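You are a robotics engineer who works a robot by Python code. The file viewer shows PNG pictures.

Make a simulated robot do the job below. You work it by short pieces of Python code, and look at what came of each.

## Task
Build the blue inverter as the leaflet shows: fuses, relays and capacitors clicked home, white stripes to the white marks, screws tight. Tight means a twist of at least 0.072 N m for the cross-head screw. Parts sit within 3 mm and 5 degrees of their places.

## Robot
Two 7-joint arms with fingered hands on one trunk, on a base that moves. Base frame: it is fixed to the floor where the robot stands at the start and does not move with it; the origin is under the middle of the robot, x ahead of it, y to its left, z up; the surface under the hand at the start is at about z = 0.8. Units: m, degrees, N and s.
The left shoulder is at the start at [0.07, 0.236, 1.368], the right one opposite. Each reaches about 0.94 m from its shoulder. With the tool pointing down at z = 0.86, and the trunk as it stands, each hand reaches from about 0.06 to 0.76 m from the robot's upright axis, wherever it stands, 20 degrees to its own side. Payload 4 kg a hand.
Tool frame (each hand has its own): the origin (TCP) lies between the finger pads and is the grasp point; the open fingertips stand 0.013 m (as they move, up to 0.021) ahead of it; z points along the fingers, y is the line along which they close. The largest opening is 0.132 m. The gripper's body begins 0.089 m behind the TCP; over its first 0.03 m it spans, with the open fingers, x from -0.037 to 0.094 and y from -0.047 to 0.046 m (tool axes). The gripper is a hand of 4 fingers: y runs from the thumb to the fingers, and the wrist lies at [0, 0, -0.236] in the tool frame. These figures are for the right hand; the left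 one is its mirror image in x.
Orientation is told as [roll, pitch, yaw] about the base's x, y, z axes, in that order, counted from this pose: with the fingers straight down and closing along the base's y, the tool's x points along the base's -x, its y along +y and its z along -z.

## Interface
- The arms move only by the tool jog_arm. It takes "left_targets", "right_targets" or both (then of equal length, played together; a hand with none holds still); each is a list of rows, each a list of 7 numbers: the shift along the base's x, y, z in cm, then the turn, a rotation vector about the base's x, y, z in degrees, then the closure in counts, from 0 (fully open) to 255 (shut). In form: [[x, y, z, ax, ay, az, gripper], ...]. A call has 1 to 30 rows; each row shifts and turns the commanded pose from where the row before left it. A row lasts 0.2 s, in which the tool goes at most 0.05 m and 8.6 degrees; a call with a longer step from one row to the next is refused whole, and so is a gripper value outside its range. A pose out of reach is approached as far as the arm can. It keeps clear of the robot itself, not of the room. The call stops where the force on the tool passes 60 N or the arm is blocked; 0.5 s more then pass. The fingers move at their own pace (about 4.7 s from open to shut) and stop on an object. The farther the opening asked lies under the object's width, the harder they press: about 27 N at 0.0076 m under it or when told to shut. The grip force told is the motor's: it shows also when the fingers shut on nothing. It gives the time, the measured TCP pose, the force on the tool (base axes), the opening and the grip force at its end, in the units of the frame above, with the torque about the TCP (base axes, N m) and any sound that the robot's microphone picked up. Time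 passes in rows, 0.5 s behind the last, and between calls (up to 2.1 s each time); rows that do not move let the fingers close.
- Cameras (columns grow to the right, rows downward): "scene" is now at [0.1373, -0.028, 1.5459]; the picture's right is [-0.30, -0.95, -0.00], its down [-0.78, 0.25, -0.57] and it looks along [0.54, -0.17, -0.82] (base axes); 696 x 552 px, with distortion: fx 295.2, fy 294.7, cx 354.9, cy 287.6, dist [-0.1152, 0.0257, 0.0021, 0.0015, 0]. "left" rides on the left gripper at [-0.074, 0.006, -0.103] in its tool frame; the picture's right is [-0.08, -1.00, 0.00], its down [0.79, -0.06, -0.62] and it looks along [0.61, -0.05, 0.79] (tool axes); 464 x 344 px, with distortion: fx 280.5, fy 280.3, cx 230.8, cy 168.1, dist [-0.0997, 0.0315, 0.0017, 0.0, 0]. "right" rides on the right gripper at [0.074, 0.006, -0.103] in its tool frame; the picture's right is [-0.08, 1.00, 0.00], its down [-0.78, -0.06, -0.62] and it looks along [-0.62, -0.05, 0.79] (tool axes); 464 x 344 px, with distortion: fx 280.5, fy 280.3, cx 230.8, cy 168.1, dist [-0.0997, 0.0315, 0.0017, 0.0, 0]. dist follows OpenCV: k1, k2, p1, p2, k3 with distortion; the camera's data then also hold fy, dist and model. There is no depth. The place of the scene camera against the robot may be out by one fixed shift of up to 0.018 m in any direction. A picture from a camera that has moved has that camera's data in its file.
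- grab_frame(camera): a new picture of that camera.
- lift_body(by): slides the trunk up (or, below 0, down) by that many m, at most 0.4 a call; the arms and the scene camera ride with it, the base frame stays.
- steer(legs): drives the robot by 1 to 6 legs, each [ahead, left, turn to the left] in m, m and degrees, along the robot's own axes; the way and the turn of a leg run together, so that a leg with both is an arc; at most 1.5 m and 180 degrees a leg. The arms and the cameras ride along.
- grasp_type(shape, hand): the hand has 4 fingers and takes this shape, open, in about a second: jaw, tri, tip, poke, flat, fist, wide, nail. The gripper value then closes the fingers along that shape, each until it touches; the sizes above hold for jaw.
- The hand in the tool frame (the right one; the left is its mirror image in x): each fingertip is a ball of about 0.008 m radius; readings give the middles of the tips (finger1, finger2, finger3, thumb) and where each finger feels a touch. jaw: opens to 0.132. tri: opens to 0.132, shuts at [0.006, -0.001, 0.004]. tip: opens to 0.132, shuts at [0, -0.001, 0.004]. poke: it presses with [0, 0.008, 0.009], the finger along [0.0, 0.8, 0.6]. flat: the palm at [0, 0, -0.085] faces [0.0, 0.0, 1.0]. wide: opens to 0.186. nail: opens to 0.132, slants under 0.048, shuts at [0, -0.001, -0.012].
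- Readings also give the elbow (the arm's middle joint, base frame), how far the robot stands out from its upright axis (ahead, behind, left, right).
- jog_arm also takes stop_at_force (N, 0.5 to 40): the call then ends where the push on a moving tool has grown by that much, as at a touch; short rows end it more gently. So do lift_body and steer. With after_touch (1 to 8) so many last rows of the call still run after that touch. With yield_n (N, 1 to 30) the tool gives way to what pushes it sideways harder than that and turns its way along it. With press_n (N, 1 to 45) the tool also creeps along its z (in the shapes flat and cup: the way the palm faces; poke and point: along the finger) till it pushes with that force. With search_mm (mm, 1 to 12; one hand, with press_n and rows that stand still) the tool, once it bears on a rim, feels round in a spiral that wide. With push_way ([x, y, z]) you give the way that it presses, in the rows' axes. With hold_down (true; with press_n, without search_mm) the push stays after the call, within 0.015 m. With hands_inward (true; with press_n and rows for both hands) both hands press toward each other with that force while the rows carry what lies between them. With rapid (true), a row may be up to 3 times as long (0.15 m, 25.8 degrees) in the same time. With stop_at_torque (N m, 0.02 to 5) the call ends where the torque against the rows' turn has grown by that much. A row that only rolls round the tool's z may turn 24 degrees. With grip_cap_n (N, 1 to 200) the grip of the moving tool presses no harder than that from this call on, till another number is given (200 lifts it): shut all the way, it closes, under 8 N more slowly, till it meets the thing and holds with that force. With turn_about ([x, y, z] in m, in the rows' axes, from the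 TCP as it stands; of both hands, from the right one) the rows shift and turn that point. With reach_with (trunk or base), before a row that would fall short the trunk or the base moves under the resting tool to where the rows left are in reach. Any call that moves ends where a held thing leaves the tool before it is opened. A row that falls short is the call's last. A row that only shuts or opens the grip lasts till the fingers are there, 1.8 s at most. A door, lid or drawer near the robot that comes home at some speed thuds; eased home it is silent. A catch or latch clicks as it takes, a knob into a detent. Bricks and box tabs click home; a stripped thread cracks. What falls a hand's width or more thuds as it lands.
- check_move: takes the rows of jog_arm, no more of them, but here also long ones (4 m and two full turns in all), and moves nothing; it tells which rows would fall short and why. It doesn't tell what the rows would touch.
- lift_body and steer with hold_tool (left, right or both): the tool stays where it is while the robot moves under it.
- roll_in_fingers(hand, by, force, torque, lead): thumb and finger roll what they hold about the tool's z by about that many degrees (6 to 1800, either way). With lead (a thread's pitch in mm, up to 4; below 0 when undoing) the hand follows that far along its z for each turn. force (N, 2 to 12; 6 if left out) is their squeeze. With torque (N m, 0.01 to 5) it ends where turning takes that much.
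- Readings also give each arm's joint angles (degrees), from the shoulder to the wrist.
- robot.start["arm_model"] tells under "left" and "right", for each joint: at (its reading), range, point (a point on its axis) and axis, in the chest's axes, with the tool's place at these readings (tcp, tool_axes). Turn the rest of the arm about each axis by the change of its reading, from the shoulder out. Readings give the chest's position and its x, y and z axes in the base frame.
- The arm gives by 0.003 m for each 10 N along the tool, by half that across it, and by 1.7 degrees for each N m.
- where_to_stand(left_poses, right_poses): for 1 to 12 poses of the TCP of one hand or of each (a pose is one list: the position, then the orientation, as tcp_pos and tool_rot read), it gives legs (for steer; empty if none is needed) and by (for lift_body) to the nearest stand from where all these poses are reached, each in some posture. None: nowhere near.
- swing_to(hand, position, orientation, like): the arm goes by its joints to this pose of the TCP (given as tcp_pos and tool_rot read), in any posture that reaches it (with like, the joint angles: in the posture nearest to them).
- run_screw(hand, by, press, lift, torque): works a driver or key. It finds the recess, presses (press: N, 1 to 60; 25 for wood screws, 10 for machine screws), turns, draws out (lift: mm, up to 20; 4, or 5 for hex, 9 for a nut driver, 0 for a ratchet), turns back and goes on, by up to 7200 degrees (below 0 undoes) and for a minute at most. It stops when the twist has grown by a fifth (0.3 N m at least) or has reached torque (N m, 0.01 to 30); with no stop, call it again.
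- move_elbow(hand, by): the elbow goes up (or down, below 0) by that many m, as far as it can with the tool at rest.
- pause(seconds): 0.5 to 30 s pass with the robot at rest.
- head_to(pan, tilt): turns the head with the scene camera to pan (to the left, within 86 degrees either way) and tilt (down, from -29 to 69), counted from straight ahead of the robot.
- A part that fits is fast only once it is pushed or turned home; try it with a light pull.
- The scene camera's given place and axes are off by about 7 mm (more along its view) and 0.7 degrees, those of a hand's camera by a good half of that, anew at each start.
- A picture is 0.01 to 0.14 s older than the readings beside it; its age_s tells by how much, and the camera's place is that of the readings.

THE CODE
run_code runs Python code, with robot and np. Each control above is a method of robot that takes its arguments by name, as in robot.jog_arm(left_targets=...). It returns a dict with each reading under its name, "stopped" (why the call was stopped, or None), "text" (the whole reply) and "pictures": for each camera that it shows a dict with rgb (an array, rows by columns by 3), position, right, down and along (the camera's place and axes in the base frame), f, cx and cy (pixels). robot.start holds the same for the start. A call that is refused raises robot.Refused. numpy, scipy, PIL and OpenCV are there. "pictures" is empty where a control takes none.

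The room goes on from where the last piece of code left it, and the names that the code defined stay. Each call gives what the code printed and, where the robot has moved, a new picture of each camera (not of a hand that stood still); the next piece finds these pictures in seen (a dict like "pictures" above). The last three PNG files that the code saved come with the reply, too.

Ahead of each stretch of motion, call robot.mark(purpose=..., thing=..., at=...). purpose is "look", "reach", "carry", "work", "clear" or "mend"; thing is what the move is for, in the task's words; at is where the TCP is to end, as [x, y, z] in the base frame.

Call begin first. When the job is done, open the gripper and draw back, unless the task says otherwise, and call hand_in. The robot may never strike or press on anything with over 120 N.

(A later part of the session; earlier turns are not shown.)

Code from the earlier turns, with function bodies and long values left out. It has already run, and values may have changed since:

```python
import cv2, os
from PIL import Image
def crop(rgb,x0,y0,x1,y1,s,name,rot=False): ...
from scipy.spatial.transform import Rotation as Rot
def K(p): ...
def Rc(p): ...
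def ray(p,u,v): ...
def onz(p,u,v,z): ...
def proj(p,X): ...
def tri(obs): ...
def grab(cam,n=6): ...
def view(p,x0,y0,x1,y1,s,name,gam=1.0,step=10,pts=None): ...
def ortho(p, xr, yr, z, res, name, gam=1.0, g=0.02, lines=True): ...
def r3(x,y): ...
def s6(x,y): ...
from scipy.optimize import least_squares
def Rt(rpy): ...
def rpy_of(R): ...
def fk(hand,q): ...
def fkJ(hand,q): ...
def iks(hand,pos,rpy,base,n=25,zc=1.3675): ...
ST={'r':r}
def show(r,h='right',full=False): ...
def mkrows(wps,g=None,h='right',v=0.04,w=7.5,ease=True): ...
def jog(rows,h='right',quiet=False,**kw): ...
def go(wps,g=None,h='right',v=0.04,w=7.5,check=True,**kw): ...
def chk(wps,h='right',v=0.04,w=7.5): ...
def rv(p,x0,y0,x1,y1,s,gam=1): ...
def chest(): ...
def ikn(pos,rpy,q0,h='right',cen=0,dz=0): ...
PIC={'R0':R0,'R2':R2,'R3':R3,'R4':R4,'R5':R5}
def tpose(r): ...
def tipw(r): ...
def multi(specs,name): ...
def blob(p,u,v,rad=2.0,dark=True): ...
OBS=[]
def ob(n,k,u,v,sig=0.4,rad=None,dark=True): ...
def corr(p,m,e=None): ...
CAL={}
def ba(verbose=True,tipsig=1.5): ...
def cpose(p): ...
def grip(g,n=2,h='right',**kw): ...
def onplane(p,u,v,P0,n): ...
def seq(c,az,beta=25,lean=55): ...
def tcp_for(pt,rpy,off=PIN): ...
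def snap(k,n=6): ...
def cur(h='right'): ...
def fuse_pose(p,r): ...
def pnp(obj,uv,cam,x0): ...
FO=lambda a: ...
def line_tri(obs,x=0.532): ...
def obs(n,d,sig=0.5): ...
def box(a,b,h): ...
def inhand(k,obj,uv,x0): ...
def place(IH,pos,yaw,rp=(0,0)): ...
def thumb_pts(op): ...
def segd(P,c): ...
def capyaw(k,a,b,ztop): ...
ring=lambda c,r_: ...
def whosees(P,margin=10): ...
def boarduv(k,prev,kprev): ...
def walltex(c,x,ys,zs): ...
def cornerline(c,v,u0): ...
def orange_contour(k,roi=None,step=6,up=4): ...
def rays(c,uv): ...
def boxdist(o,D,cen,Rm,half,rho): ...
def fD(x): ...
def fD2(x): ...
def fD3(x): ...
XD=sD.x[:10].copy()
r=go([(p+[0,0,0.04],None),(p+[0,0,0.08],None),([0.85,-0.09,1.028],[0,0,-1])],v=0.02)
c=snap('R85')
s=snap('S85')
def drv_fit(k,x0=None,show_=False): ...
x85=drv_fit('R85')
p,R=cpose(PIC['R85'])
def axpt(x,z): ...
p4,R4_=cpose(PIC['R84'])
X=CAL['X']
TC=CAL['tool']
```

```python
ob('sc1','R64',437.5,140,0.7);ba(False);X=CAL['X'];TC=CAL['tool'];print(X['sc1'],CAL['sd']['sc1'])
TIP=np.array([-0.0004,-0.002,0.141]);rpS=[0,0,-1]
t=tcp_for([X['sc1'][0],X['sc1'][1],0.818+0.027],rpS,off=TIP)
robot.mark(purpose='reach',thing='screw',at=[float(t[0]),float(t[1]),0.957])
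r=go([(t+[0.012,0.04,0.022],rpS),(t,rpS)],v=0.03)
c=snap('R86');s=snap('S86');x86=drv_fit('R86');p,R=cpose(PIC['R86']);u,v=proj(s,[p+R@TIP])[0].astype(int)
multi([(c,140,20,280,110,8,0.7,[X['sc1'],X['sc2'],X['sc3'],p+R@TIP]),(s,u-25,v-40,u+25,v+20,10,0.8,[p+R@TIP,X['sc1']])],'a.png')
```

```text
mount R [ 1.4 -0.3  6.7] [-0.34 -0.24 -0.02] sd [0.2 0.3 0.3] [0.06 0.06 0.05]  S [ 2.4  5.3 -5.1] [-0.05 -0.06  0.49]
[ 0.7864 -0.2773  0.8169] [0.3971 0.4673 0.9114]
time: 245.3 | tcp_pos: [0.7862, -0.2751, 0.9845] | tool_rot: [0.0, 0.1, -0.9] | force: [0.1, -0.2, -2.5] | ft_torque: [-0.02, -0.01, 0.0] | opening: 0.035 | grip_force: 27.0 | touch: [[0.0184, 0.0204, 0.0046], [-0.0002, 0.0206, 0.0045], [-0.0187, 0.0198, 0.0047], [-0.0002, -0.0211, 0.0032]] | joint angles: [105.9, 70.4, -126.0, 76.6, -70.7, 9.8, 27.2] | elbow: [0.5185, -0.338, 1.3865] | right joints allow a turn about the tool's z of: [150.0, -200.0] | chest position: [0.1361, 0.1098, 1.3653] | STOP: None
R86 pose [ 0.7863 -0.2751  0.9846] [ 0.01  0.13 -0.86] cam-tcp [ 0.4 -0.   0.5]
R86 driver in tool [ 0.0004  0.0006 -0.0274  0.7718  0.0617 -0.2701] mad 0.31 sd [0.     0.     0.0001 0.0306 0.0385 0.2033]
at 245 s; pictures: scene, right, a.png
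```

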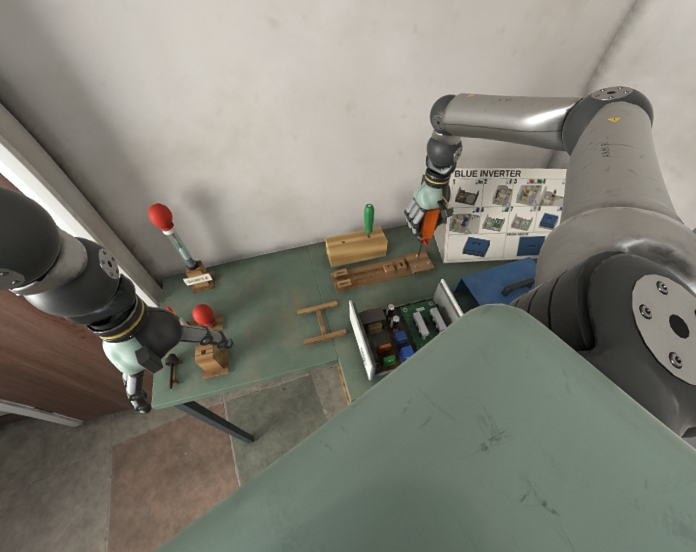

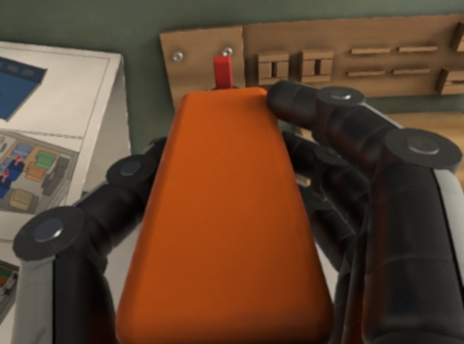

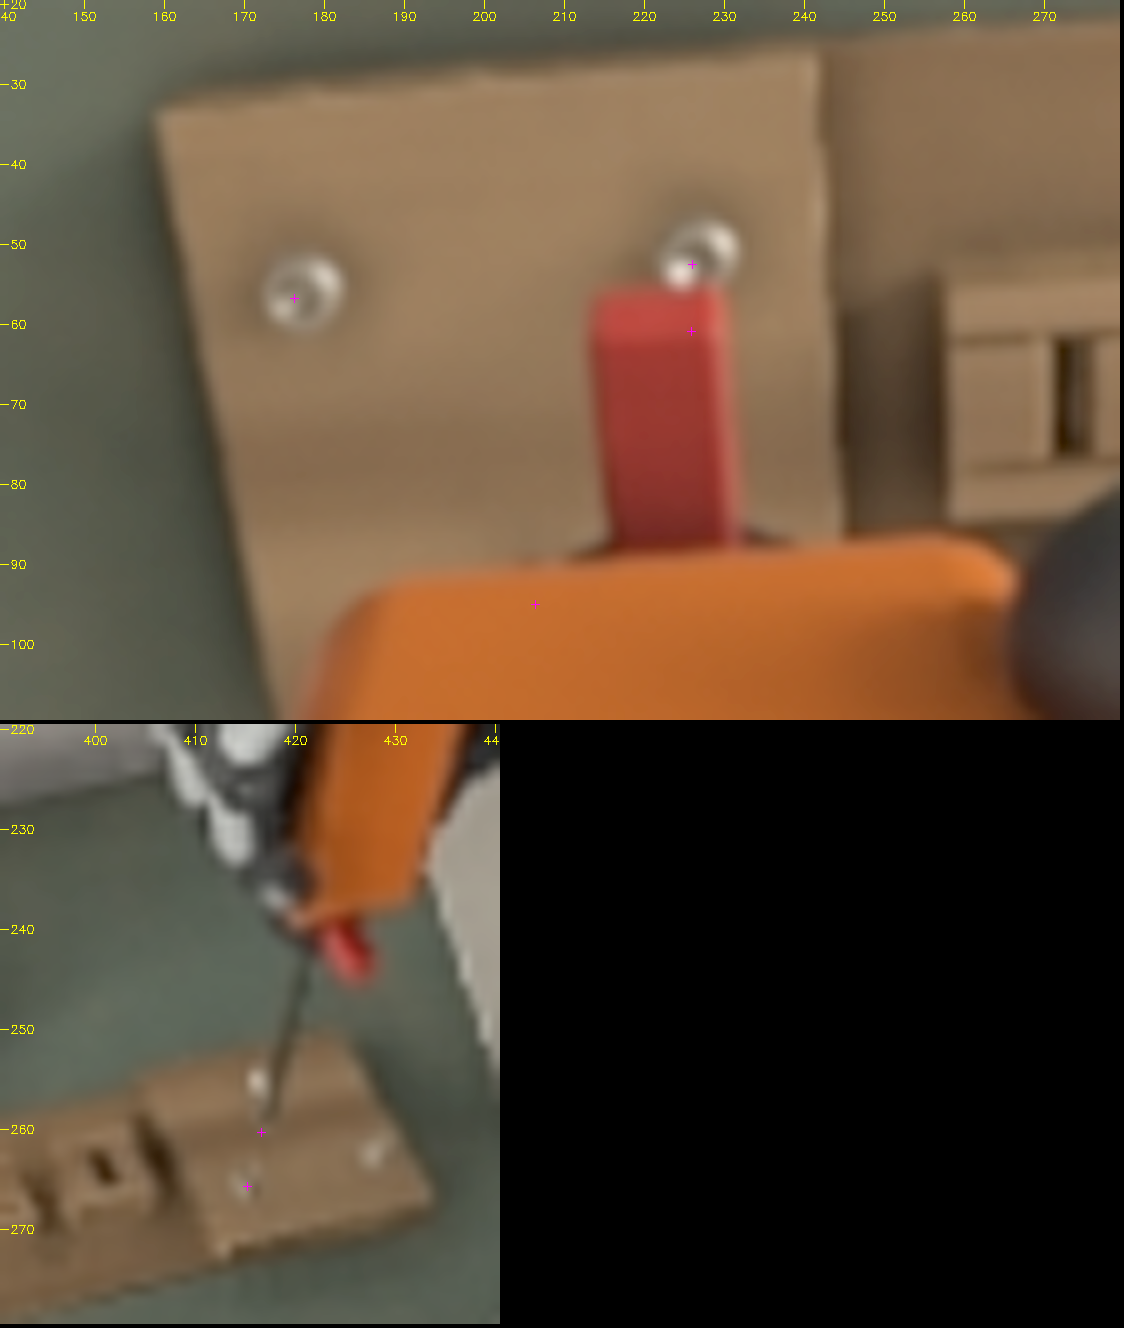

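```python
ZH=0.817
hd=onz(c,227,51.6,ZH);tipw_=p+R@np.array([0,-0.002,0.141]);TIP=np.array([0,-0.002,0.141]);d=hd+[0,0,0.0062]-tipw_;print(hd,d*1000)
def nudge(d,n=3,g=255,**kw): 
    w=np.array([1]+[2]*(n-2)+[1.]) if n>2 else np.ones(n);w/=w.sum()
    return jog([[*map(float,np.array(d)*100*a),0,0,0,g] for a in w],**kw)
r=nudge(d,4);snap('R87');P0=cpose(PIC['R87'])
robot.mark(purpose='work',thing='screw',at=[float(a) for a in P0[0]+[0,0,0.012]])
r=show(robot.run_screw(hand='right',by=360,press=6,lift=20),full=True)
c=snap('R88');s=snap('S88');x88=drv_fit('R88');p,R=cpose(PIC['R88']);u,v=proj(s,[p+R@TIP])[0].astype(int)
multi([(c,140,20,280,110,8,0.7,[X['sc1'],X['sc2'],X['sc3'],p+R@TIP]),(s,u-25,v-40,u+25,v+20,10,0.8)],'a.png')
```

```text
[ 0.7856 -0.2764  0.817 ] [ -0.2858   0.7221 -20.3753]
time: 246.6 | tcp_pos: [0.7852, -0.2747, 0.9659] | tool_rot: [0.0, 0.1, -0.9] | force: [0.4, 0.5, -3.3] | ft_torque: [-0.05, 0.05, 0.01] | opening: 0.035 | grip_force: 27.3 | touch: [[0.019, 0.0209, 0.005], [-0.0005, 0.0208, 0.0051], [-0.0194, 0.0185, 0.0047], [0.0, -0.0222, 0.0028]] | joint angles: [103.0, 69.9, -125.9, 76.0, -67.8, 9.9, 27.6] | elbow: [0.5209, -0.3355, 1.3796] | right joints allow a turn about the tool's z of: [150.0, -200.0] | chest position: [0.1361, 0.1099, 1.3653] | STOP: None
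R87 pose [ 0.7854 -0.2747  0.9659] [ 0.08  0.12 -0.88] cam-tcp [ 1.4 -0.3 -0.3]
time: 338.2 | tcp_pos: [0.7835, -0.2807, 0.9577] | tool_rot: [1.4, 0.0, -66.9] | force: [0.5, 0.8, -2.6] | ft_torque: [0.05, -0.08, -0.01] | opening: 0.0359 | grip_force: 26.7 | shape: jaw | fingertips: [[0.0234, 0.0253, 0.0052], [-0.0001, 0.0271, 0.0048], [-0.0233, 0.0231, 0.005], [-0.0003, -0.027, 0.0027]] | touch: [[0.019, 0.0211, 0.0053], [0.0001, 0.0219, 0.0051], [-0.019, 0.0194, 0.0043], [-0.0001, -0.02, 0.0027]] | joint angles: [89.0, 73.3, -106.7, 75.6, -71.3, 3.9, 89.9] | elbow: [0.5086, -0.3467, 1.3544] | robot x, y, heading: [0.1326, 0.1121, 20.1] | chest position: [0.1362, 0.1099, 1.3653] | turned: 0.0 | stopped: the bit has found no recess | STOP: the bit has found no recess
R88 pose [ 0.7838 -0.2806  0.9577] [  1.34  -0.01 -66.9 ] cam-tcp [2.2 0.9 0. ]
R88 driver in tool [ 0.0006  0.0012 -0.0278  1.0769 -0.0485  0.4183] mad 0.2 sd [0.     0.     0.     0.0229 0.0332 0.1693]
at 338 s; pictures: scene, right, a.png
```

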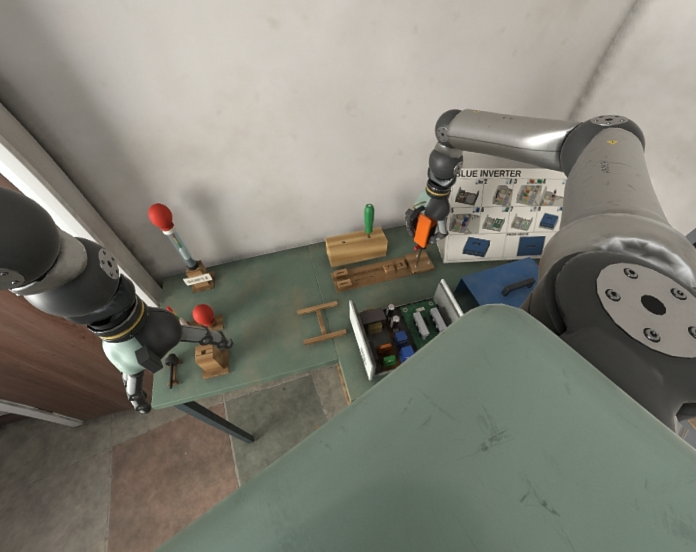

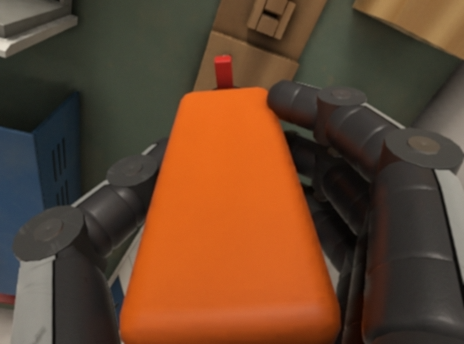

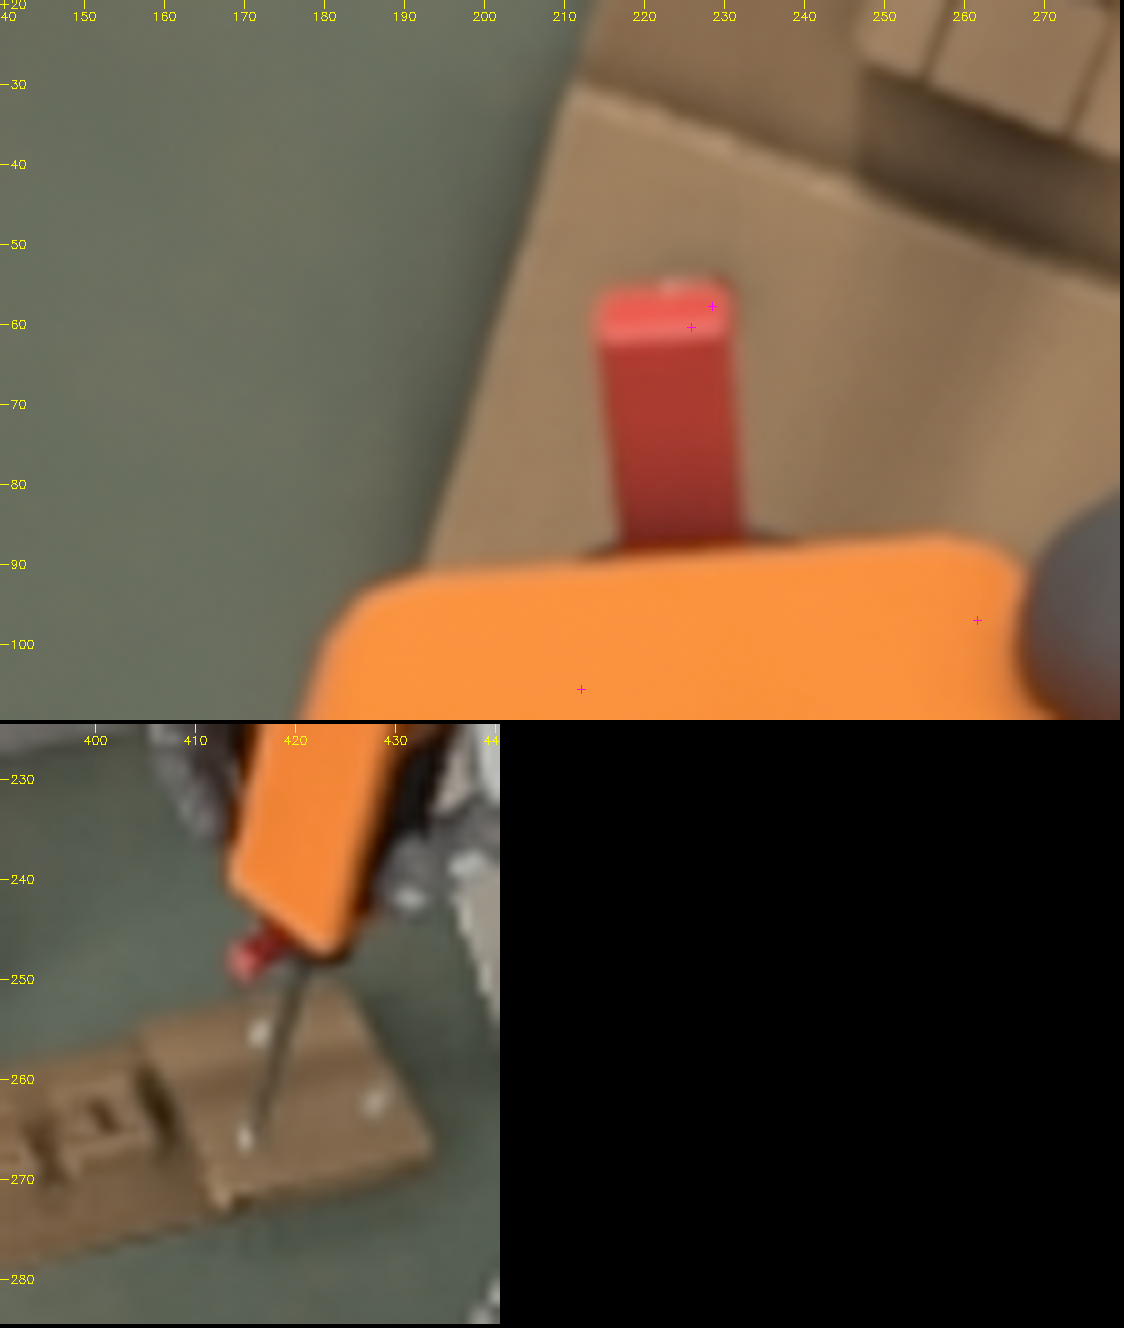

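```python
print(ST['r']['text'])
p,R=cpose(PIC['R88']);print('tip',p+R@axpt(x88,0.14),axpt(x88,0.14))
ims=[ortho(CAL[k],(0.755,0.85),(-0.35,-0.2),0.815,0.00022,'/tmp/o.bmp',gam=0.7,g=0.01) for k in ['R86','R87','R88','R51']]
Image.fromarray(np.vstack([np.hstack(ims[:2]),np.hstack(ims[2:])])).save('a.png')
PIC['S88']=grab('scene',25);CAL['S88']=corr(PIC['S88'],CAL['m']['S'])
multi([(CAL['S88'],403,245,435,275,20,0.8),(CAL['S85'],403,245,435,275,20,0.8),(CAL['R88'],208,45,242,70,20,0.7),(CAL['R87'],208,45,242,70,20,0.7)],'b.png')
```

```text
time: 338.2
left_tcp_pos: [0.4894, 0.3107, 1.1099]
left_tool_rot: [0.0, 0.1, 20.1]
left_force: [-1.1, -0.2, 0.7]
left_ft_torque: [0.0, -0.02, 0.03]
left_opening: 0.1322
left_grip_force: 0.0
left_shape: jaw
left_fingertips: [[-0.0226, 0.0739, 0.0046], [0.0001, 0.0739, 0.005], [0.023, 0.0738, 0.0043], [0.0002, -0.0764, 0.0039]]
left_joint angles: [124.6, 19.4, -117.1, 124.6, -60.0, 18.8, -77.6]
left_elbow: [0.3537, 0.5367, 1.5474]
right_tcp_pos: [0.7835, -0.2807, 0.9577]
right_tool_rot: [1.4, 0.0, -66.9]
right_force: [0.5, 0.8, -2.6]
right_ft_torque: [0.05, -0.08, -0.01]
right_opening: 0.0359
right_grip_force: 26.7
right_shape: jaw
right_fingertips: [[0.0234, 0.0253, 0.0052], [-0.0001, 0.0271, 0.0048], [-0.0233, 0.0231, 0.005], [-0.0003, -0.027, 0.0027]]
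right_touch: [[0.019, 0.0211, 0.0053], [0.0001, 0.0219, 0.0051], [-0.019, 0.0194, 0.0043], [-0.0001, -0.02, 0.0027]]
right_joint angles: [89.0, 73.3, -106.7, 75.6, -71.3, 3.9, 89.9]
right_elbow: [0.5086, -0.3467, 1.3544]
trunk travel left (down, up): [-0.846, 0.094]
robot x, y, heading: [0.1326, 0.1121, 20.1]
stands out: [0.542, 0.288, 0.396, 0.633]
chest position: [0.1362, 0.1099, 1.3653]
chest axes: [[0.9393, 0.343, -0.0036], [-0.343, 0.9393, 0.0021], [0.0041, -0.0007, 1.0]]
head pan, tilt: [-38.0, 54.0]
turned: 0.0
stopped: the bit has found no recess
tip [ 0.7848 -0.2796  0.8177] [ 0.0005 -0.002   0.14  ]
at 338 s; pictures: a.png, b.png
```

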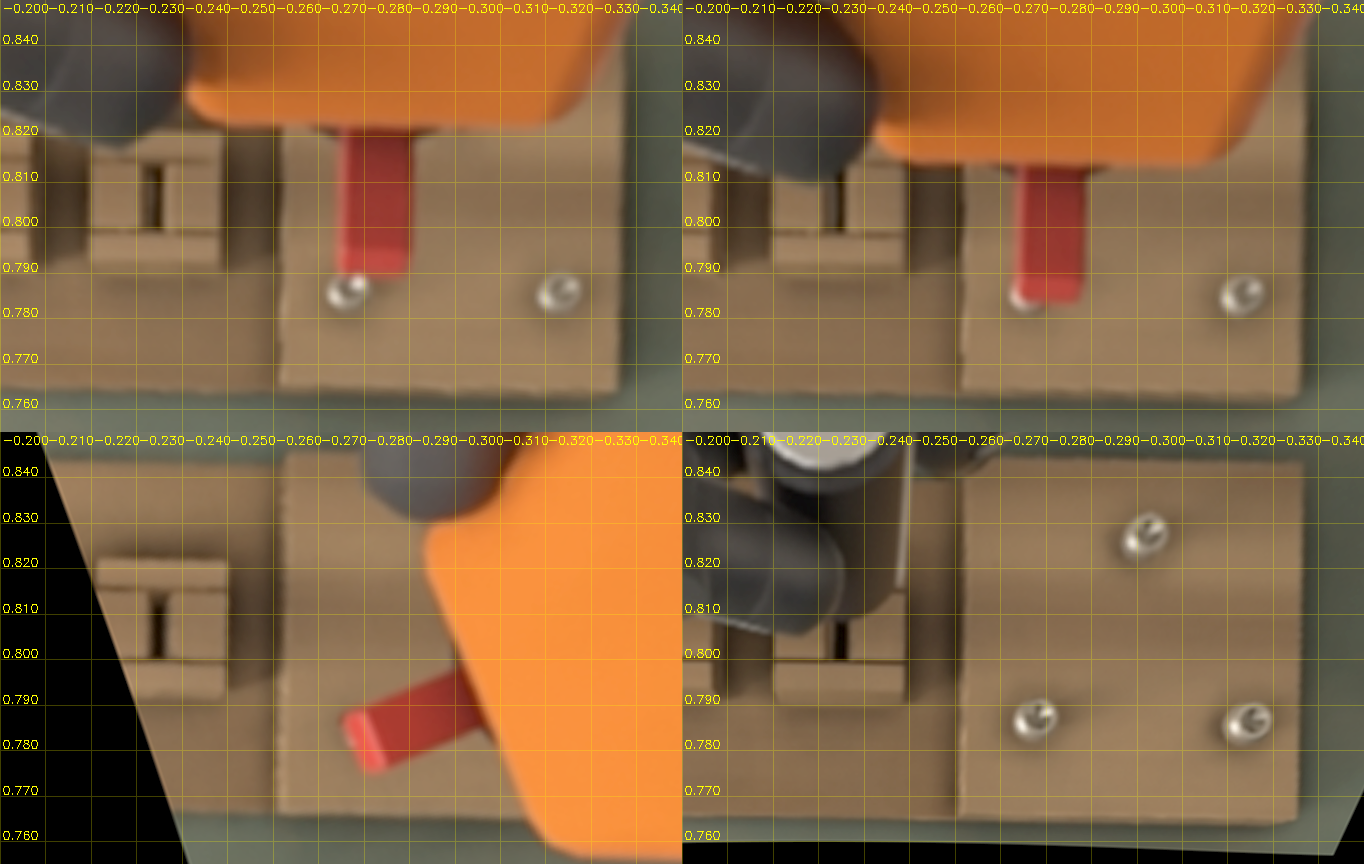

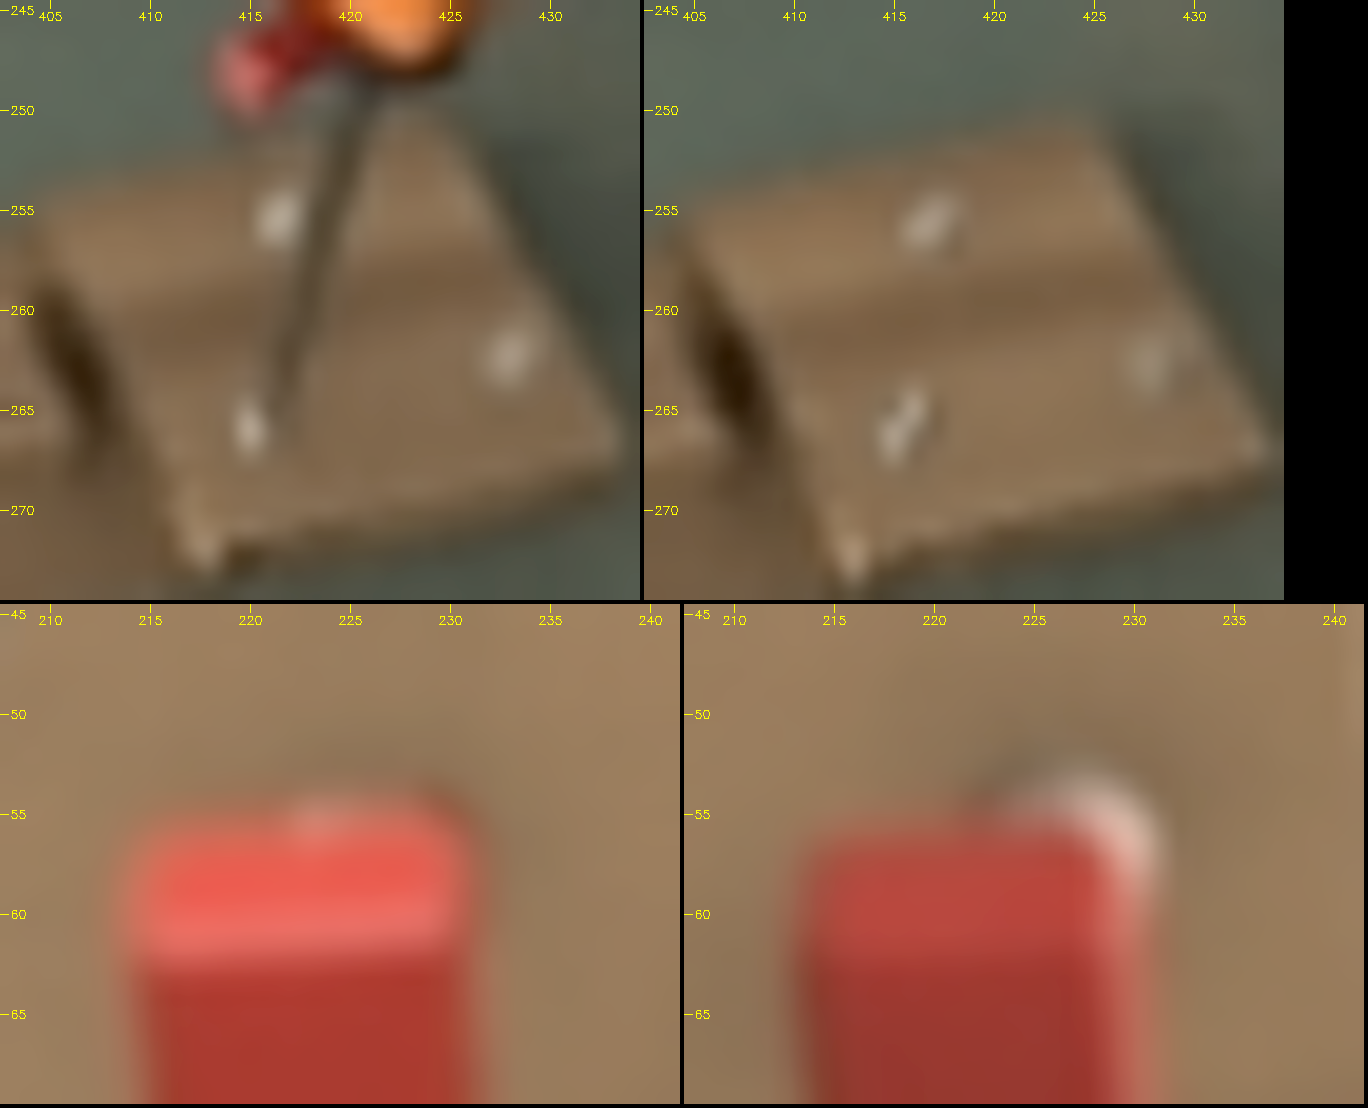

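```python
robot.mark(purpose='carry',thing='screw',at=[0.637,-0.173,0.98])
r=jog([[0,0,z,0,0,0,255] for z in (0.2,0.3,0.4,0.5,0.6,0.6,0.4)])
c=snap('R89');s=snap('S89',12);x89=drv_fit('R89');p,R=cpose(PIC['R89']);u,v=proj(s,[p+R@TIP])[0].astype(int)
multi([(c,190,20,260,90,10,0.7,[X['sc1'],p+R@TIP]),(s,u-17,v-20,u+17,v+15,20,0.8)],'a.png')
```

```text
time: 339.8 | tcp_pos: [0.7831, -0.2791, 0.9869] | tool_rot: [1.2, -0.1, -66.8] | force: [0.8, 0.2, -2.4] | ft_torque: [0.0, -0.01, 0.01] | opening: 0.0359 | grip_force: 26.7 | touch: [[0.0186, 0.021, 0.0058], [-0.0004, 0.0215, 0.005], [-0.0187, 0.0187, 0.0051], [-0.0001, -0.0198, 0.0029]] | joint angles: [92.1, 74.4, -104.8, 76.9, -76.3, 3.3, 89.8] | elbow: [0.507, -0.351, 1.3636] | right joints allow a turn about the tool's z of: [80.0, -270.0] | chest position: [0.1359, 0.1098, 1.3653] | STOP: None
R89 pose [ 0.7833 -0.2792  0.9869] [  1.24  -0.05 -66.84] cam-tcp [ 1.5 -0.6 -0.1]
R89 driver in tool [ 0.0008  0.0015 -0.028   1.5433 -0.2668  0.3535] mad 0.22 sd [0.     0.     0.0001 0.0234 0.0345 0.1746]
at 340 s; pictures: scene, right, a.png
```

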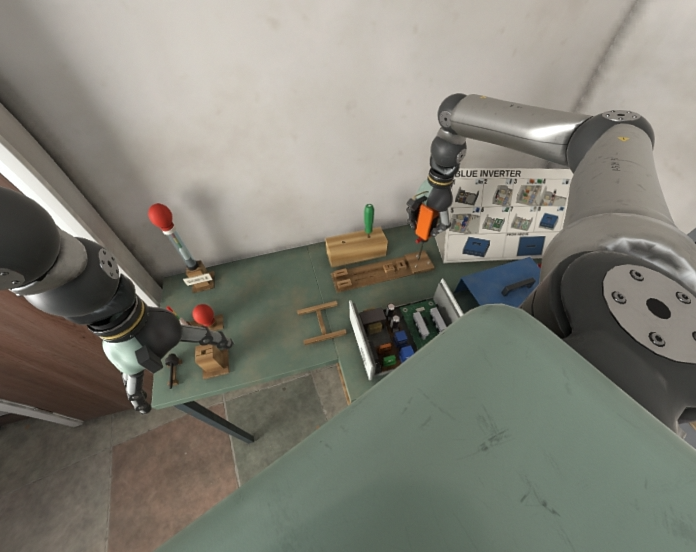

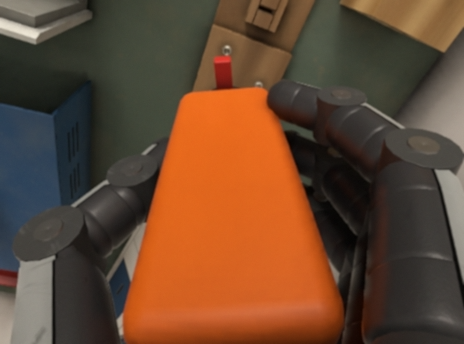

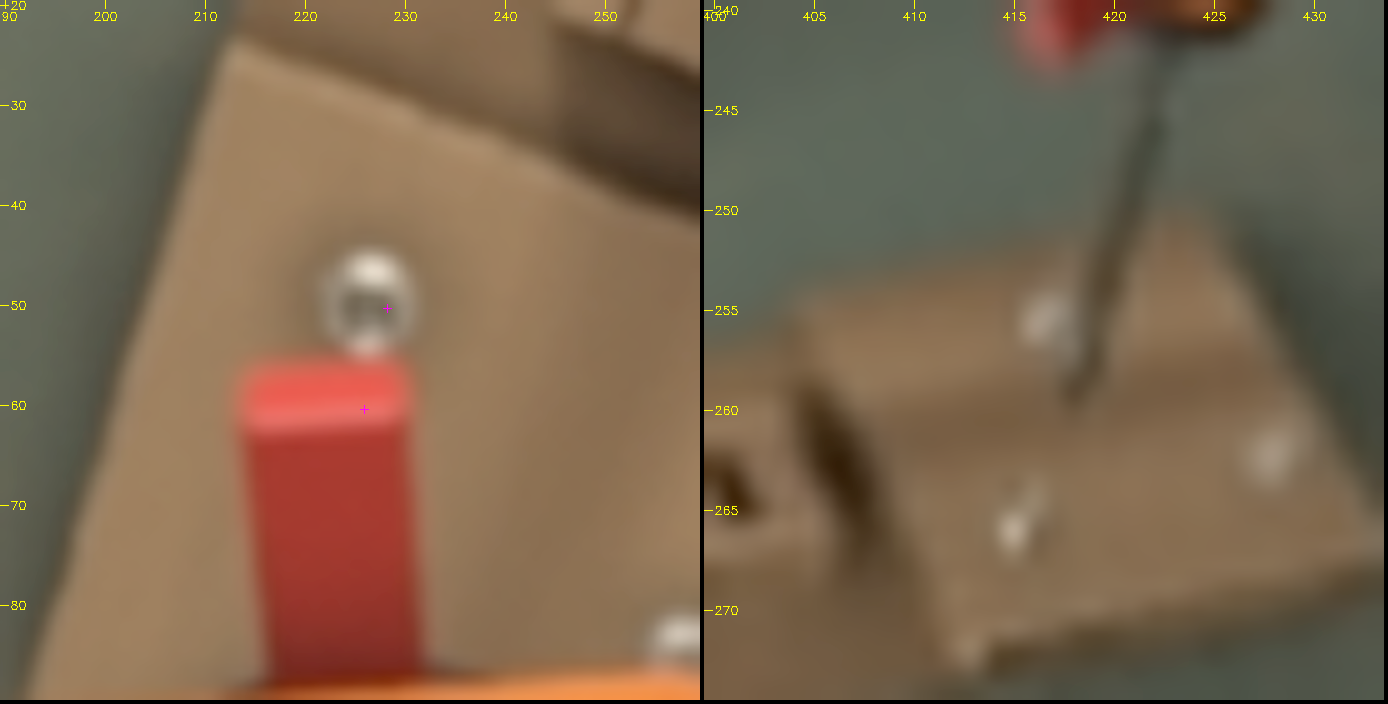

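```python
from scipy.ndimage import map_coordinates
def gray(k): return PIC[k]['rgb'].astype(np.float32).mean(2)
def align(k,kb,roi):
    a=gray(k)[roi[1]:roi[3],roi[0]:roi[2]];b=gray(kb)[roi[1]:roi[3],roi[0]:roi[2]];W=np.eye(2,3,dtype=np.float32)
    _,W=cv2.findTransformECC(a,b,W,cv2.MOTION_TRANSLATION,(3,100,1e-6),None,1);return W[:,2]
for k,kb,xx in [('85','S86',x85),('86','S85',x86),('88','S85',x88),('89','S85',x89)]:
    sh=align('S'+k,kb,(330,266,402,292));A=gray('S'+k);B=gray(kb);p,R=cpose(PIC['R'+k]);sc=corr(PIC['S'+k],CAL['m']['S']);out=[]
    for z in np.arange(0.08,0.152,0.005):
        u,v=proj(sc,[p+R@axpt(xx,z)])[0];us=u+np.arange(-3,3.01,0.1);vs=np.full(len(us),v)
        a=map_coordinates(A,[vs,us],order=3);b=map_coordinates(B,[vs+sh[1],us+sh[0]],order=3);q=a/b;q=np.mean(np.r_[q[:8],q[-8:]])-q;w=np.maximum(q-0.3*q.max(),0)
        out.append((round(z,3),round(float(w@(us-u)/w.sum()),2),round(float(q.sum()*0.1),2)))
    print(k,'shift',sh.round(2),'sHole bias',(np.array(blob(PIC['S'+k],368.7,236.7,1.5))-proj(sc,[X['sHole']])[0]).round(2),'sc2 bias',(np.array(blob(PIC['S'+k],427.8,262.3,2,False))-proj(sc,[X['sc2']])[0]).round(2));print(out)
for k,(u,v),n in [('R86',(227,51.6),'sc1'),('R86',(177.3,56),'sc2'),('R89',(226.4,50),'sc1'),('R88',(226,59.5),'sc1'),('R85',(31,42),'sc3')]: print(k,n,((onz(corr(PIC[k],CAL['m']['R']),u,v,0.817)-X[n])*1000).round(1))
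```

```text
85 shift [-0.46 -0.31] sHole bias [-0.28 -0.18] sc2 bias [-0.39 -1.28]
[(np.float64(0.08), 0.78, 0.54), (np.float64(0.085), 0.74, 0.61), (np.float64(0.09), 0.65, 0.74), (np.float64(0.095), 0.61, 0.8), (np.float64(0.1), 0.65, 0.65), (np.float64(0.105), 0.74, 0.38), (np.float64(0.11), 0.78, 0.4), (np.float64(0.115), 0.73, 0.48), (np.float64(0.12), 0.48, 0.66), (np.float64(0.125), 0.3, 0.87), (np.float64(0.13), 0.31, 0.95), (np.float64(0.135), 0.24, 0.77), (np.float64(0.14), 0.18, 0.33), (np.float64(0.145), 0.22, 0.02), (np.float64(0.15), 2.26, -0.01)]
86 shift [0.47 0.33] sHole bias [-0.11 -0.06] sc2 bias [-0.06 -0.87]
[(np.float64(0.08), 0.3, 0.36), (np.float64(0.085), 0.2, 0.38), (np.float64(0.09), 0.38, 0.47), (np.float64(0.095), 0.27, 0.47), (np.float64(0.1), 0.14, 0.76), (np.float64(0.105), 0.07, 0.69), (np.float64(0.11), -0.0, 0.96), (np.float64(0.115), 0.2, 0.51), (np.float64(0.12), 0.5, -0.03), (np.float64(0.125), 0.55, 0.31), (np.float64(0.13), 0.39, 0.28), (np.float64(0.135), 0.54, -0.01), (np.float64(0.14), 2.84, -0.11), (np.float64(0.145), 0.68, 0.04), (np.float64(0.15), 1.54, 0.02)]
88 shift [0.42 0.29] sHole bias [-0.02 -0.06] sc2 bias [ 0.03 -0.88]
[(np.float64(0.08), -0.08, 0.75), (np.float64(0.085), -0.24, 0.92), (np.float64(0.09), -0.22, 0.89), (np.float64(0.095), -0.05, 0.68), (np.float64(0.1), -0.15, 0.54), (np.float64(0.105), -0.25, 0.44), (np.float64(0.11), -0.07, 0.33), (np.float64(0.115), -0.03, 0.38), (np.float64(0.12), -0.23, 0.54), (np.float64(0.125), -0.2, 0.59), (np.float64(0.13), -0.34, 0.65), (np.float64(0.135), -0.51, 0.48), (np.float64(0.14), -0.21, -0.21), (np.float64(0.145), 0.35, -0.11), (np.float64(0.15), 2.15, -0.05)]
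89 shift [0.46 0.29] sHole bias [-0.13 -0.06] sc2 bias [-0.08 -0.99]
[(np.float64(0.08), 0.32, 0.57), (np.float64(0.085), 0.33, 0.54), (np.float64(0.09), 0.35, 0.47), (np.float64(0.095), 0.29, 0.5), (np.float64(0.1), 0.01, 0.61), (np.float64(0.105), -0.08, 0.72), (np.float64(0.11), 0.03, 0.69), (np.float64(0.115), 0.08, 0.56), (np.float64(0.12), 0.17, 0.43), (np.float64(0.125), 0.35, 0.29), (np.float64(0.13), 0.22, 0.58), (np.float64(0.135), -0.12, 0.4), (np.float64(0.14), -0.03, 0.03), (np.float64(0.145), 0.87, -0.02), (np.float64(0.15), 1.11, 0.06)]
R86 sc1 [-0.8  0.9  0.1]
R86 sc2 [-1.   1.3  1.5]
R89 sc1 [-1.7 -0.2  0.1]
R88 sc1 [-1.6 -1.9  0.1]
R85 sc3 [-0.2 -0.1 -0.5]
at 340 s; pictures: none, as the robot has not moved
```

```python
LT=0.139
def drv(k,xx):
    p,R=cpose(PIC[k]);t=p+R@axpt(xx,LT);a=R@(axpt(xx,1)-axpt(xx,0));return t,np.degrees(a[:2])
t,a=drv('R89',x89);hd=onz(CAL['R89'],226.4,50,ZH);d=hd+[0,0,0.005]-t;print(t,a,hd,d*1000)
robot.mark(purpose='mend',thing='screw',at=[0.7833,-0.2785,0.956])
r=nudge(d,5);c=snap('R90');x90=drv_fit('R90');print(drv('R90',x90))
multi([(c,190,20,260,90,10,0.7,[hd,drv('R90',x90)[0]*[1,1,0]+[0,0,ZH]])],'a.png')
```

```text
[ 0.7834 -0.2793  0.8479] [-0.1588 -0.3978] [ 0.7847 -0.2775  0.817 ] [  1.3236   1.751  -25.851 ]
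time: 341.3 | tcp_pos: [0.7856, -0.277, 0.9613] | tool_rot: [1.1, 0.0, -66.8] | force: [0.5, 0.9, -3.4] | ft_torque: [0.02, 0.0, -0.03] | opening: 0.0359 | grip_force: 26.8 | touch: [[0.0195, 0.0211, 0.0051], [0.0004, 0.0225, 0.0052], [-0.019, 0.0184, 0.0049], [-0.0005, -0.021, 0.0022]] | joint angles: [88.6, 72.9, -105.3, 75.1, -72.5, 3.7, 89.8] | elbow: [0.5112, -0.3454, 1.3535] | right joints allow a turn about the tool's z of: [80.0, -270.0] | chest position: [0.1362, 0.1099, 1.3653] | STOP: None
R90 pose [ 0.7858 -0.2771  0.9611] [  1.09  -0.03 -66.77] cam-tcp [ 1.5 -0.8 -1. ]
R90 driver in tool [ 0.0007  0.0014 -0.0277  1.6007 -0.3555  0.4657] mad 0.2 sd [0.     0.     0.0001 0.0241 0.0366 0.1745]
(array([ 0.7854, -0.2777,  0.8221]), array([-0.3251, -0.5459]))
at 341 s; pictures: scene, right, a.png
```

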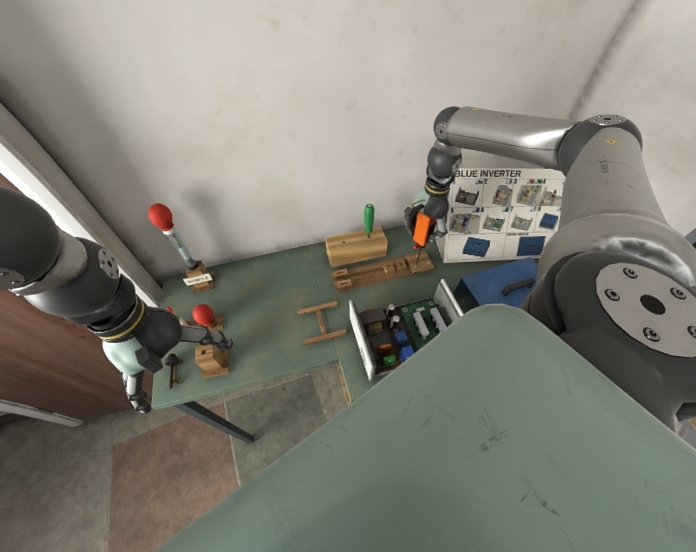

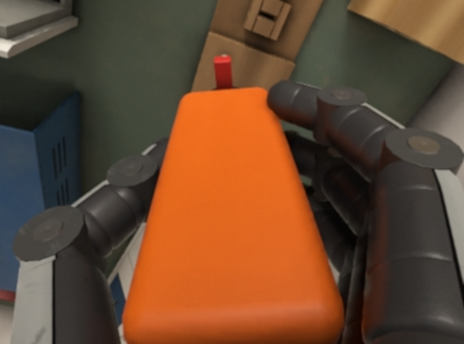

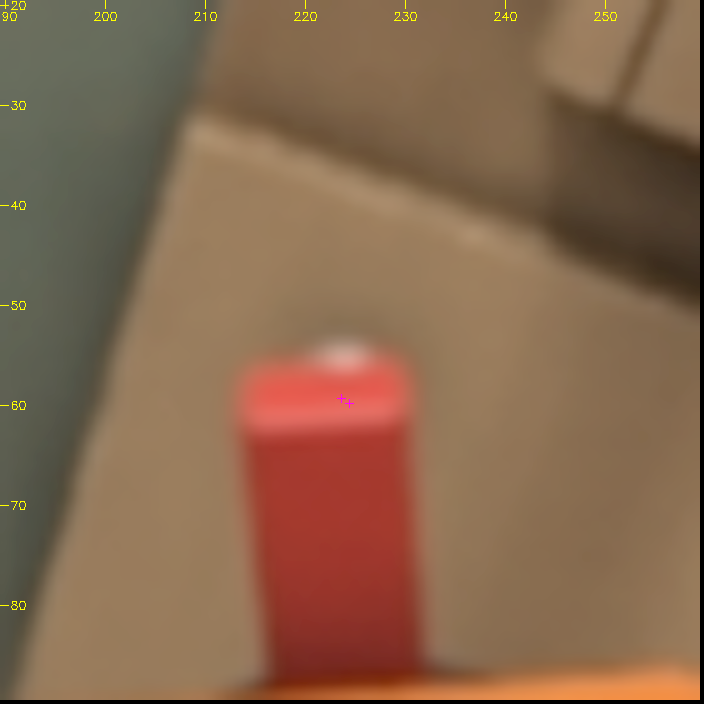

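```python
t,a=drv('R90',x90);d=(onz(c,223.5,58.8,ZH)-t)*100;print(d)
r=jog([[d[0]/2,d[1]/2,-0.05,0,0,0,255]]*2+[[0,0,-0.07,0,0,0,255]]*14,stop_at_force=2.5)
c=snap('R91');s=snap('S91',12);x91=drv_fit('R91');print(drv('R91',x91));p,R=cpose(PIC['R91']);u,v=proj(s,[p+R@TIP])[0].astype(int)
multi([(c,190,20,260,90,10,0.7,[drv('R91',x91)[0]*[1,1,0]+[0,0,ZH]]),(s,u-17,v-20,u+17,v+15,20,0.8)],'a.png')
```

```text
[-0.1034  0.0577 -0.5113]
time: 344.0 | tcp_pos: [0.7845, -0.2779, 0.956] | tool_rot: [1.2, 0.0, -66.8] | force: [0.4, -0.2, -1.8] | ft_torque: [-0.03, -0.07, -0.01] | opening: 0.0359 | grip_force: 27.1 | touch: [[0.0186, 0.0214, 0.0054], [-0.0002, 0.0216, 0.0057], [-0.0184, 0.0187, 0.0055], [-0.0002, -0.0202, 0.0033]] | joint angles: [87.8, 73.0, -105.2, 75.2, -71.7, 3.6, 89.9] | elbow: [0.5108, -0.3463, 1.3573] | right joints allow a turn about the tool's z of: [80.0, -270.0] | chest position: [0.136, 0.1099, 1.3653] | stopped in row 11 (right hand): the force on the tool changed by as much as was asked; the commanded pose now lies on the row's line, as far along as the tool got | STOP: stopped in row 11 (right hand): the force on the tool changed by as much as was asked; the commanded pose now lies on the row's line, as far along as the tool got
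R91 pose [ 0.7846 -0.278   0.956 ] [  1.2   -0.03 -66.81] cam-tcp [ 0.4 -0.8  0.1]
R91 driver in tool [ 0.0007  0.0014 -0.0277  1.5135 -0.4391  0.5786] mad 0.21 sd [0.     0.     0.0001 0.0242 0.0363 0.1776]
(array([ 0.7847, -0.2786,  0.817 ]), array([-0.1149, -0.5387]))
at 344 s; pictures: scene, right, a.png
```

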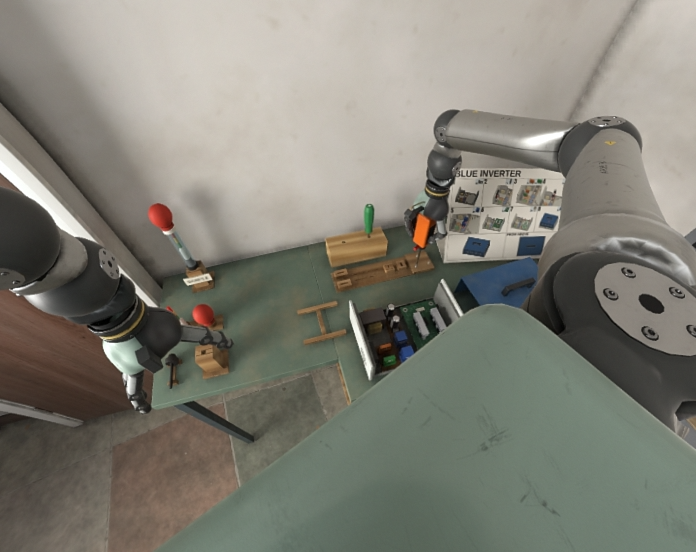

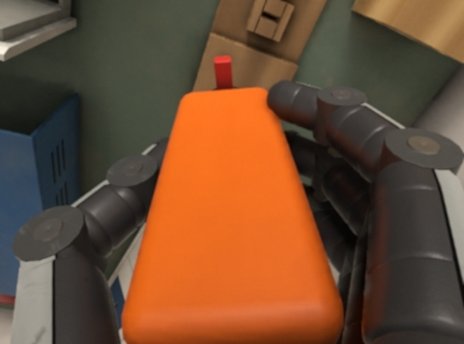

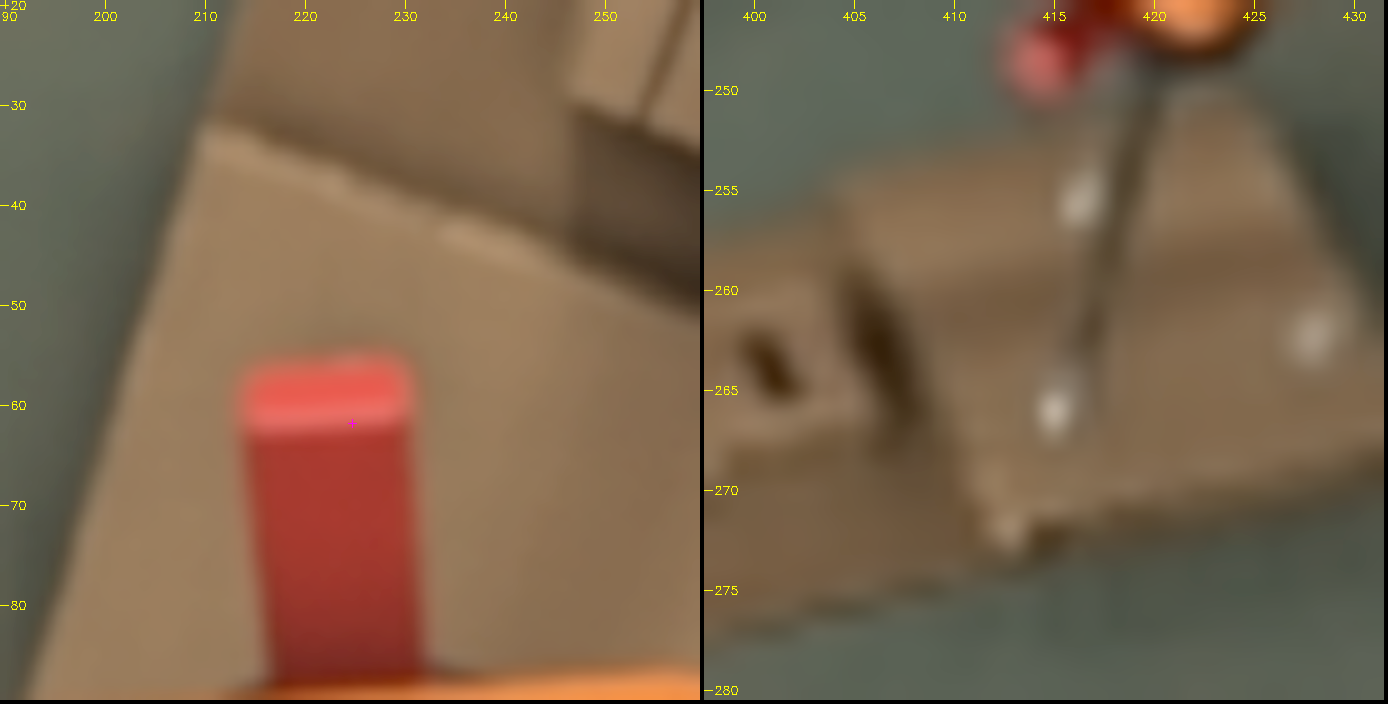

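```python
r=grip(255,4,press_n=5,push_way=[0,0,-1]);snap('R92');x92=drv_fit('R92');t,a=drv('R92',x92);print(t,a);p,R=cpose(PIC['R92'])
r=jog([[0,0,0,0,0,a_,255] for a_ in [3]+[6]*15+[3,0]],press_n=5,push_way=[0,0,-1],turn_about=[float(v) for v in t-p])
c=snap('R93');s=snap('S93',12);x93=drv_fit('R93');print(drv('R93',x93));p,R=cpose(PIC['R93']);u,v=proj(s,[p+R@TIP])[0].astype(int)
multi([(c,190,20,260,90,10,0.7,[drv('R93',x93)[0]*[1,1,0]+[0,0,ZH]]),(s,u-17,v-20,u+17,v+15,20,0.8)],'a.png')
```

```text
time: 344.9 | tcp_pos: [0.7848, -0.2777, 0.9557] | tool_rot: [1.2, -0.1, -66.8] | force: [-0.2, 0.7, 2.7] | mean force: [0.43, 0.05, 0.36] | ft_torque: [-0.01, -0.01, 0.03] | opening: 0.0359 | grip_force: 27.1 | touch: [[0.0187, 0.021, 0.0054], [-0.0004, 0.022, 0.0049], [-0.0187, 0.0189, 0.006], [0.0004, -0.02, 0.0034]] | joint angles: [87.6, 72.8, -105.2, 74.9, -71.5, 3.7, 89.8] | elbow: [0.5108, -0.3463, 1.3573] | right joints allow a turn about the tool's z of: [80.0, -270.0] | chest position: [0.1354, 0.1093, 1.3659] | STOP: None
R92 pose [ 0.7849 -0.2778  0.9557] [  1.22  -0.07 -66.78] cam-tcp [ 0.5 -0.7  0. ]
R92 driver in tool [ 0.0007  0.0015 -0.0279  1.632  -0.3138  0.3636] mad 0.19 sd [0.     0.     0.0001 0.0232 0.0332 0.1719]
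[ 0.7847 -0.2783  0.8167] [-0.2346 -0.5024]
time: 350.0 | tcp_pos: [0.7838, -0.2777, 0.9555] | tool_rot: [1.2, -0.2, 29.3] | force: [0.2, -1.0, 1.2] | ft_torque: [0.0, -0.06, 0.03] | opening: 0.0359 | grip_force: 26.9 | touch: [[0.0183, 0.0212, 0.0051], [0.0002, 0.0219, 0.0041], [-0.0188, 0.0197, 0.0052], [0.0005, -0.0197, 0.0027]] | joint angles: [90.9, 71.6, -110.3, 73.2, -71.3, 6.9, -6.7] | elbow: [0.5171, -0.3417, 1.36] | right joints allow a turn about the tool's z of: [180.0, -170.0] | chest position: [0.1354, 0.1094, 1.3658] | STOP: None
R93 pose [ 0.7837 -0.2776  0.9556] [ 1.17 -0.18 29.33] cam-tcp [-0.5  0.6  0.4]
R93 driver in tool [ 0.0007  0.0017 -0.0273  1.9118 -1.0916 -0.3877] mad 0.41 sd [0.     0.0001 0.0001 0.0354 0.046  0.2477]
(array([ 0.7867, -0.2771,  0.8165]), array([ 1.4851, -0.0123]))
at 352 s; pictures: scene, right, a.png
```

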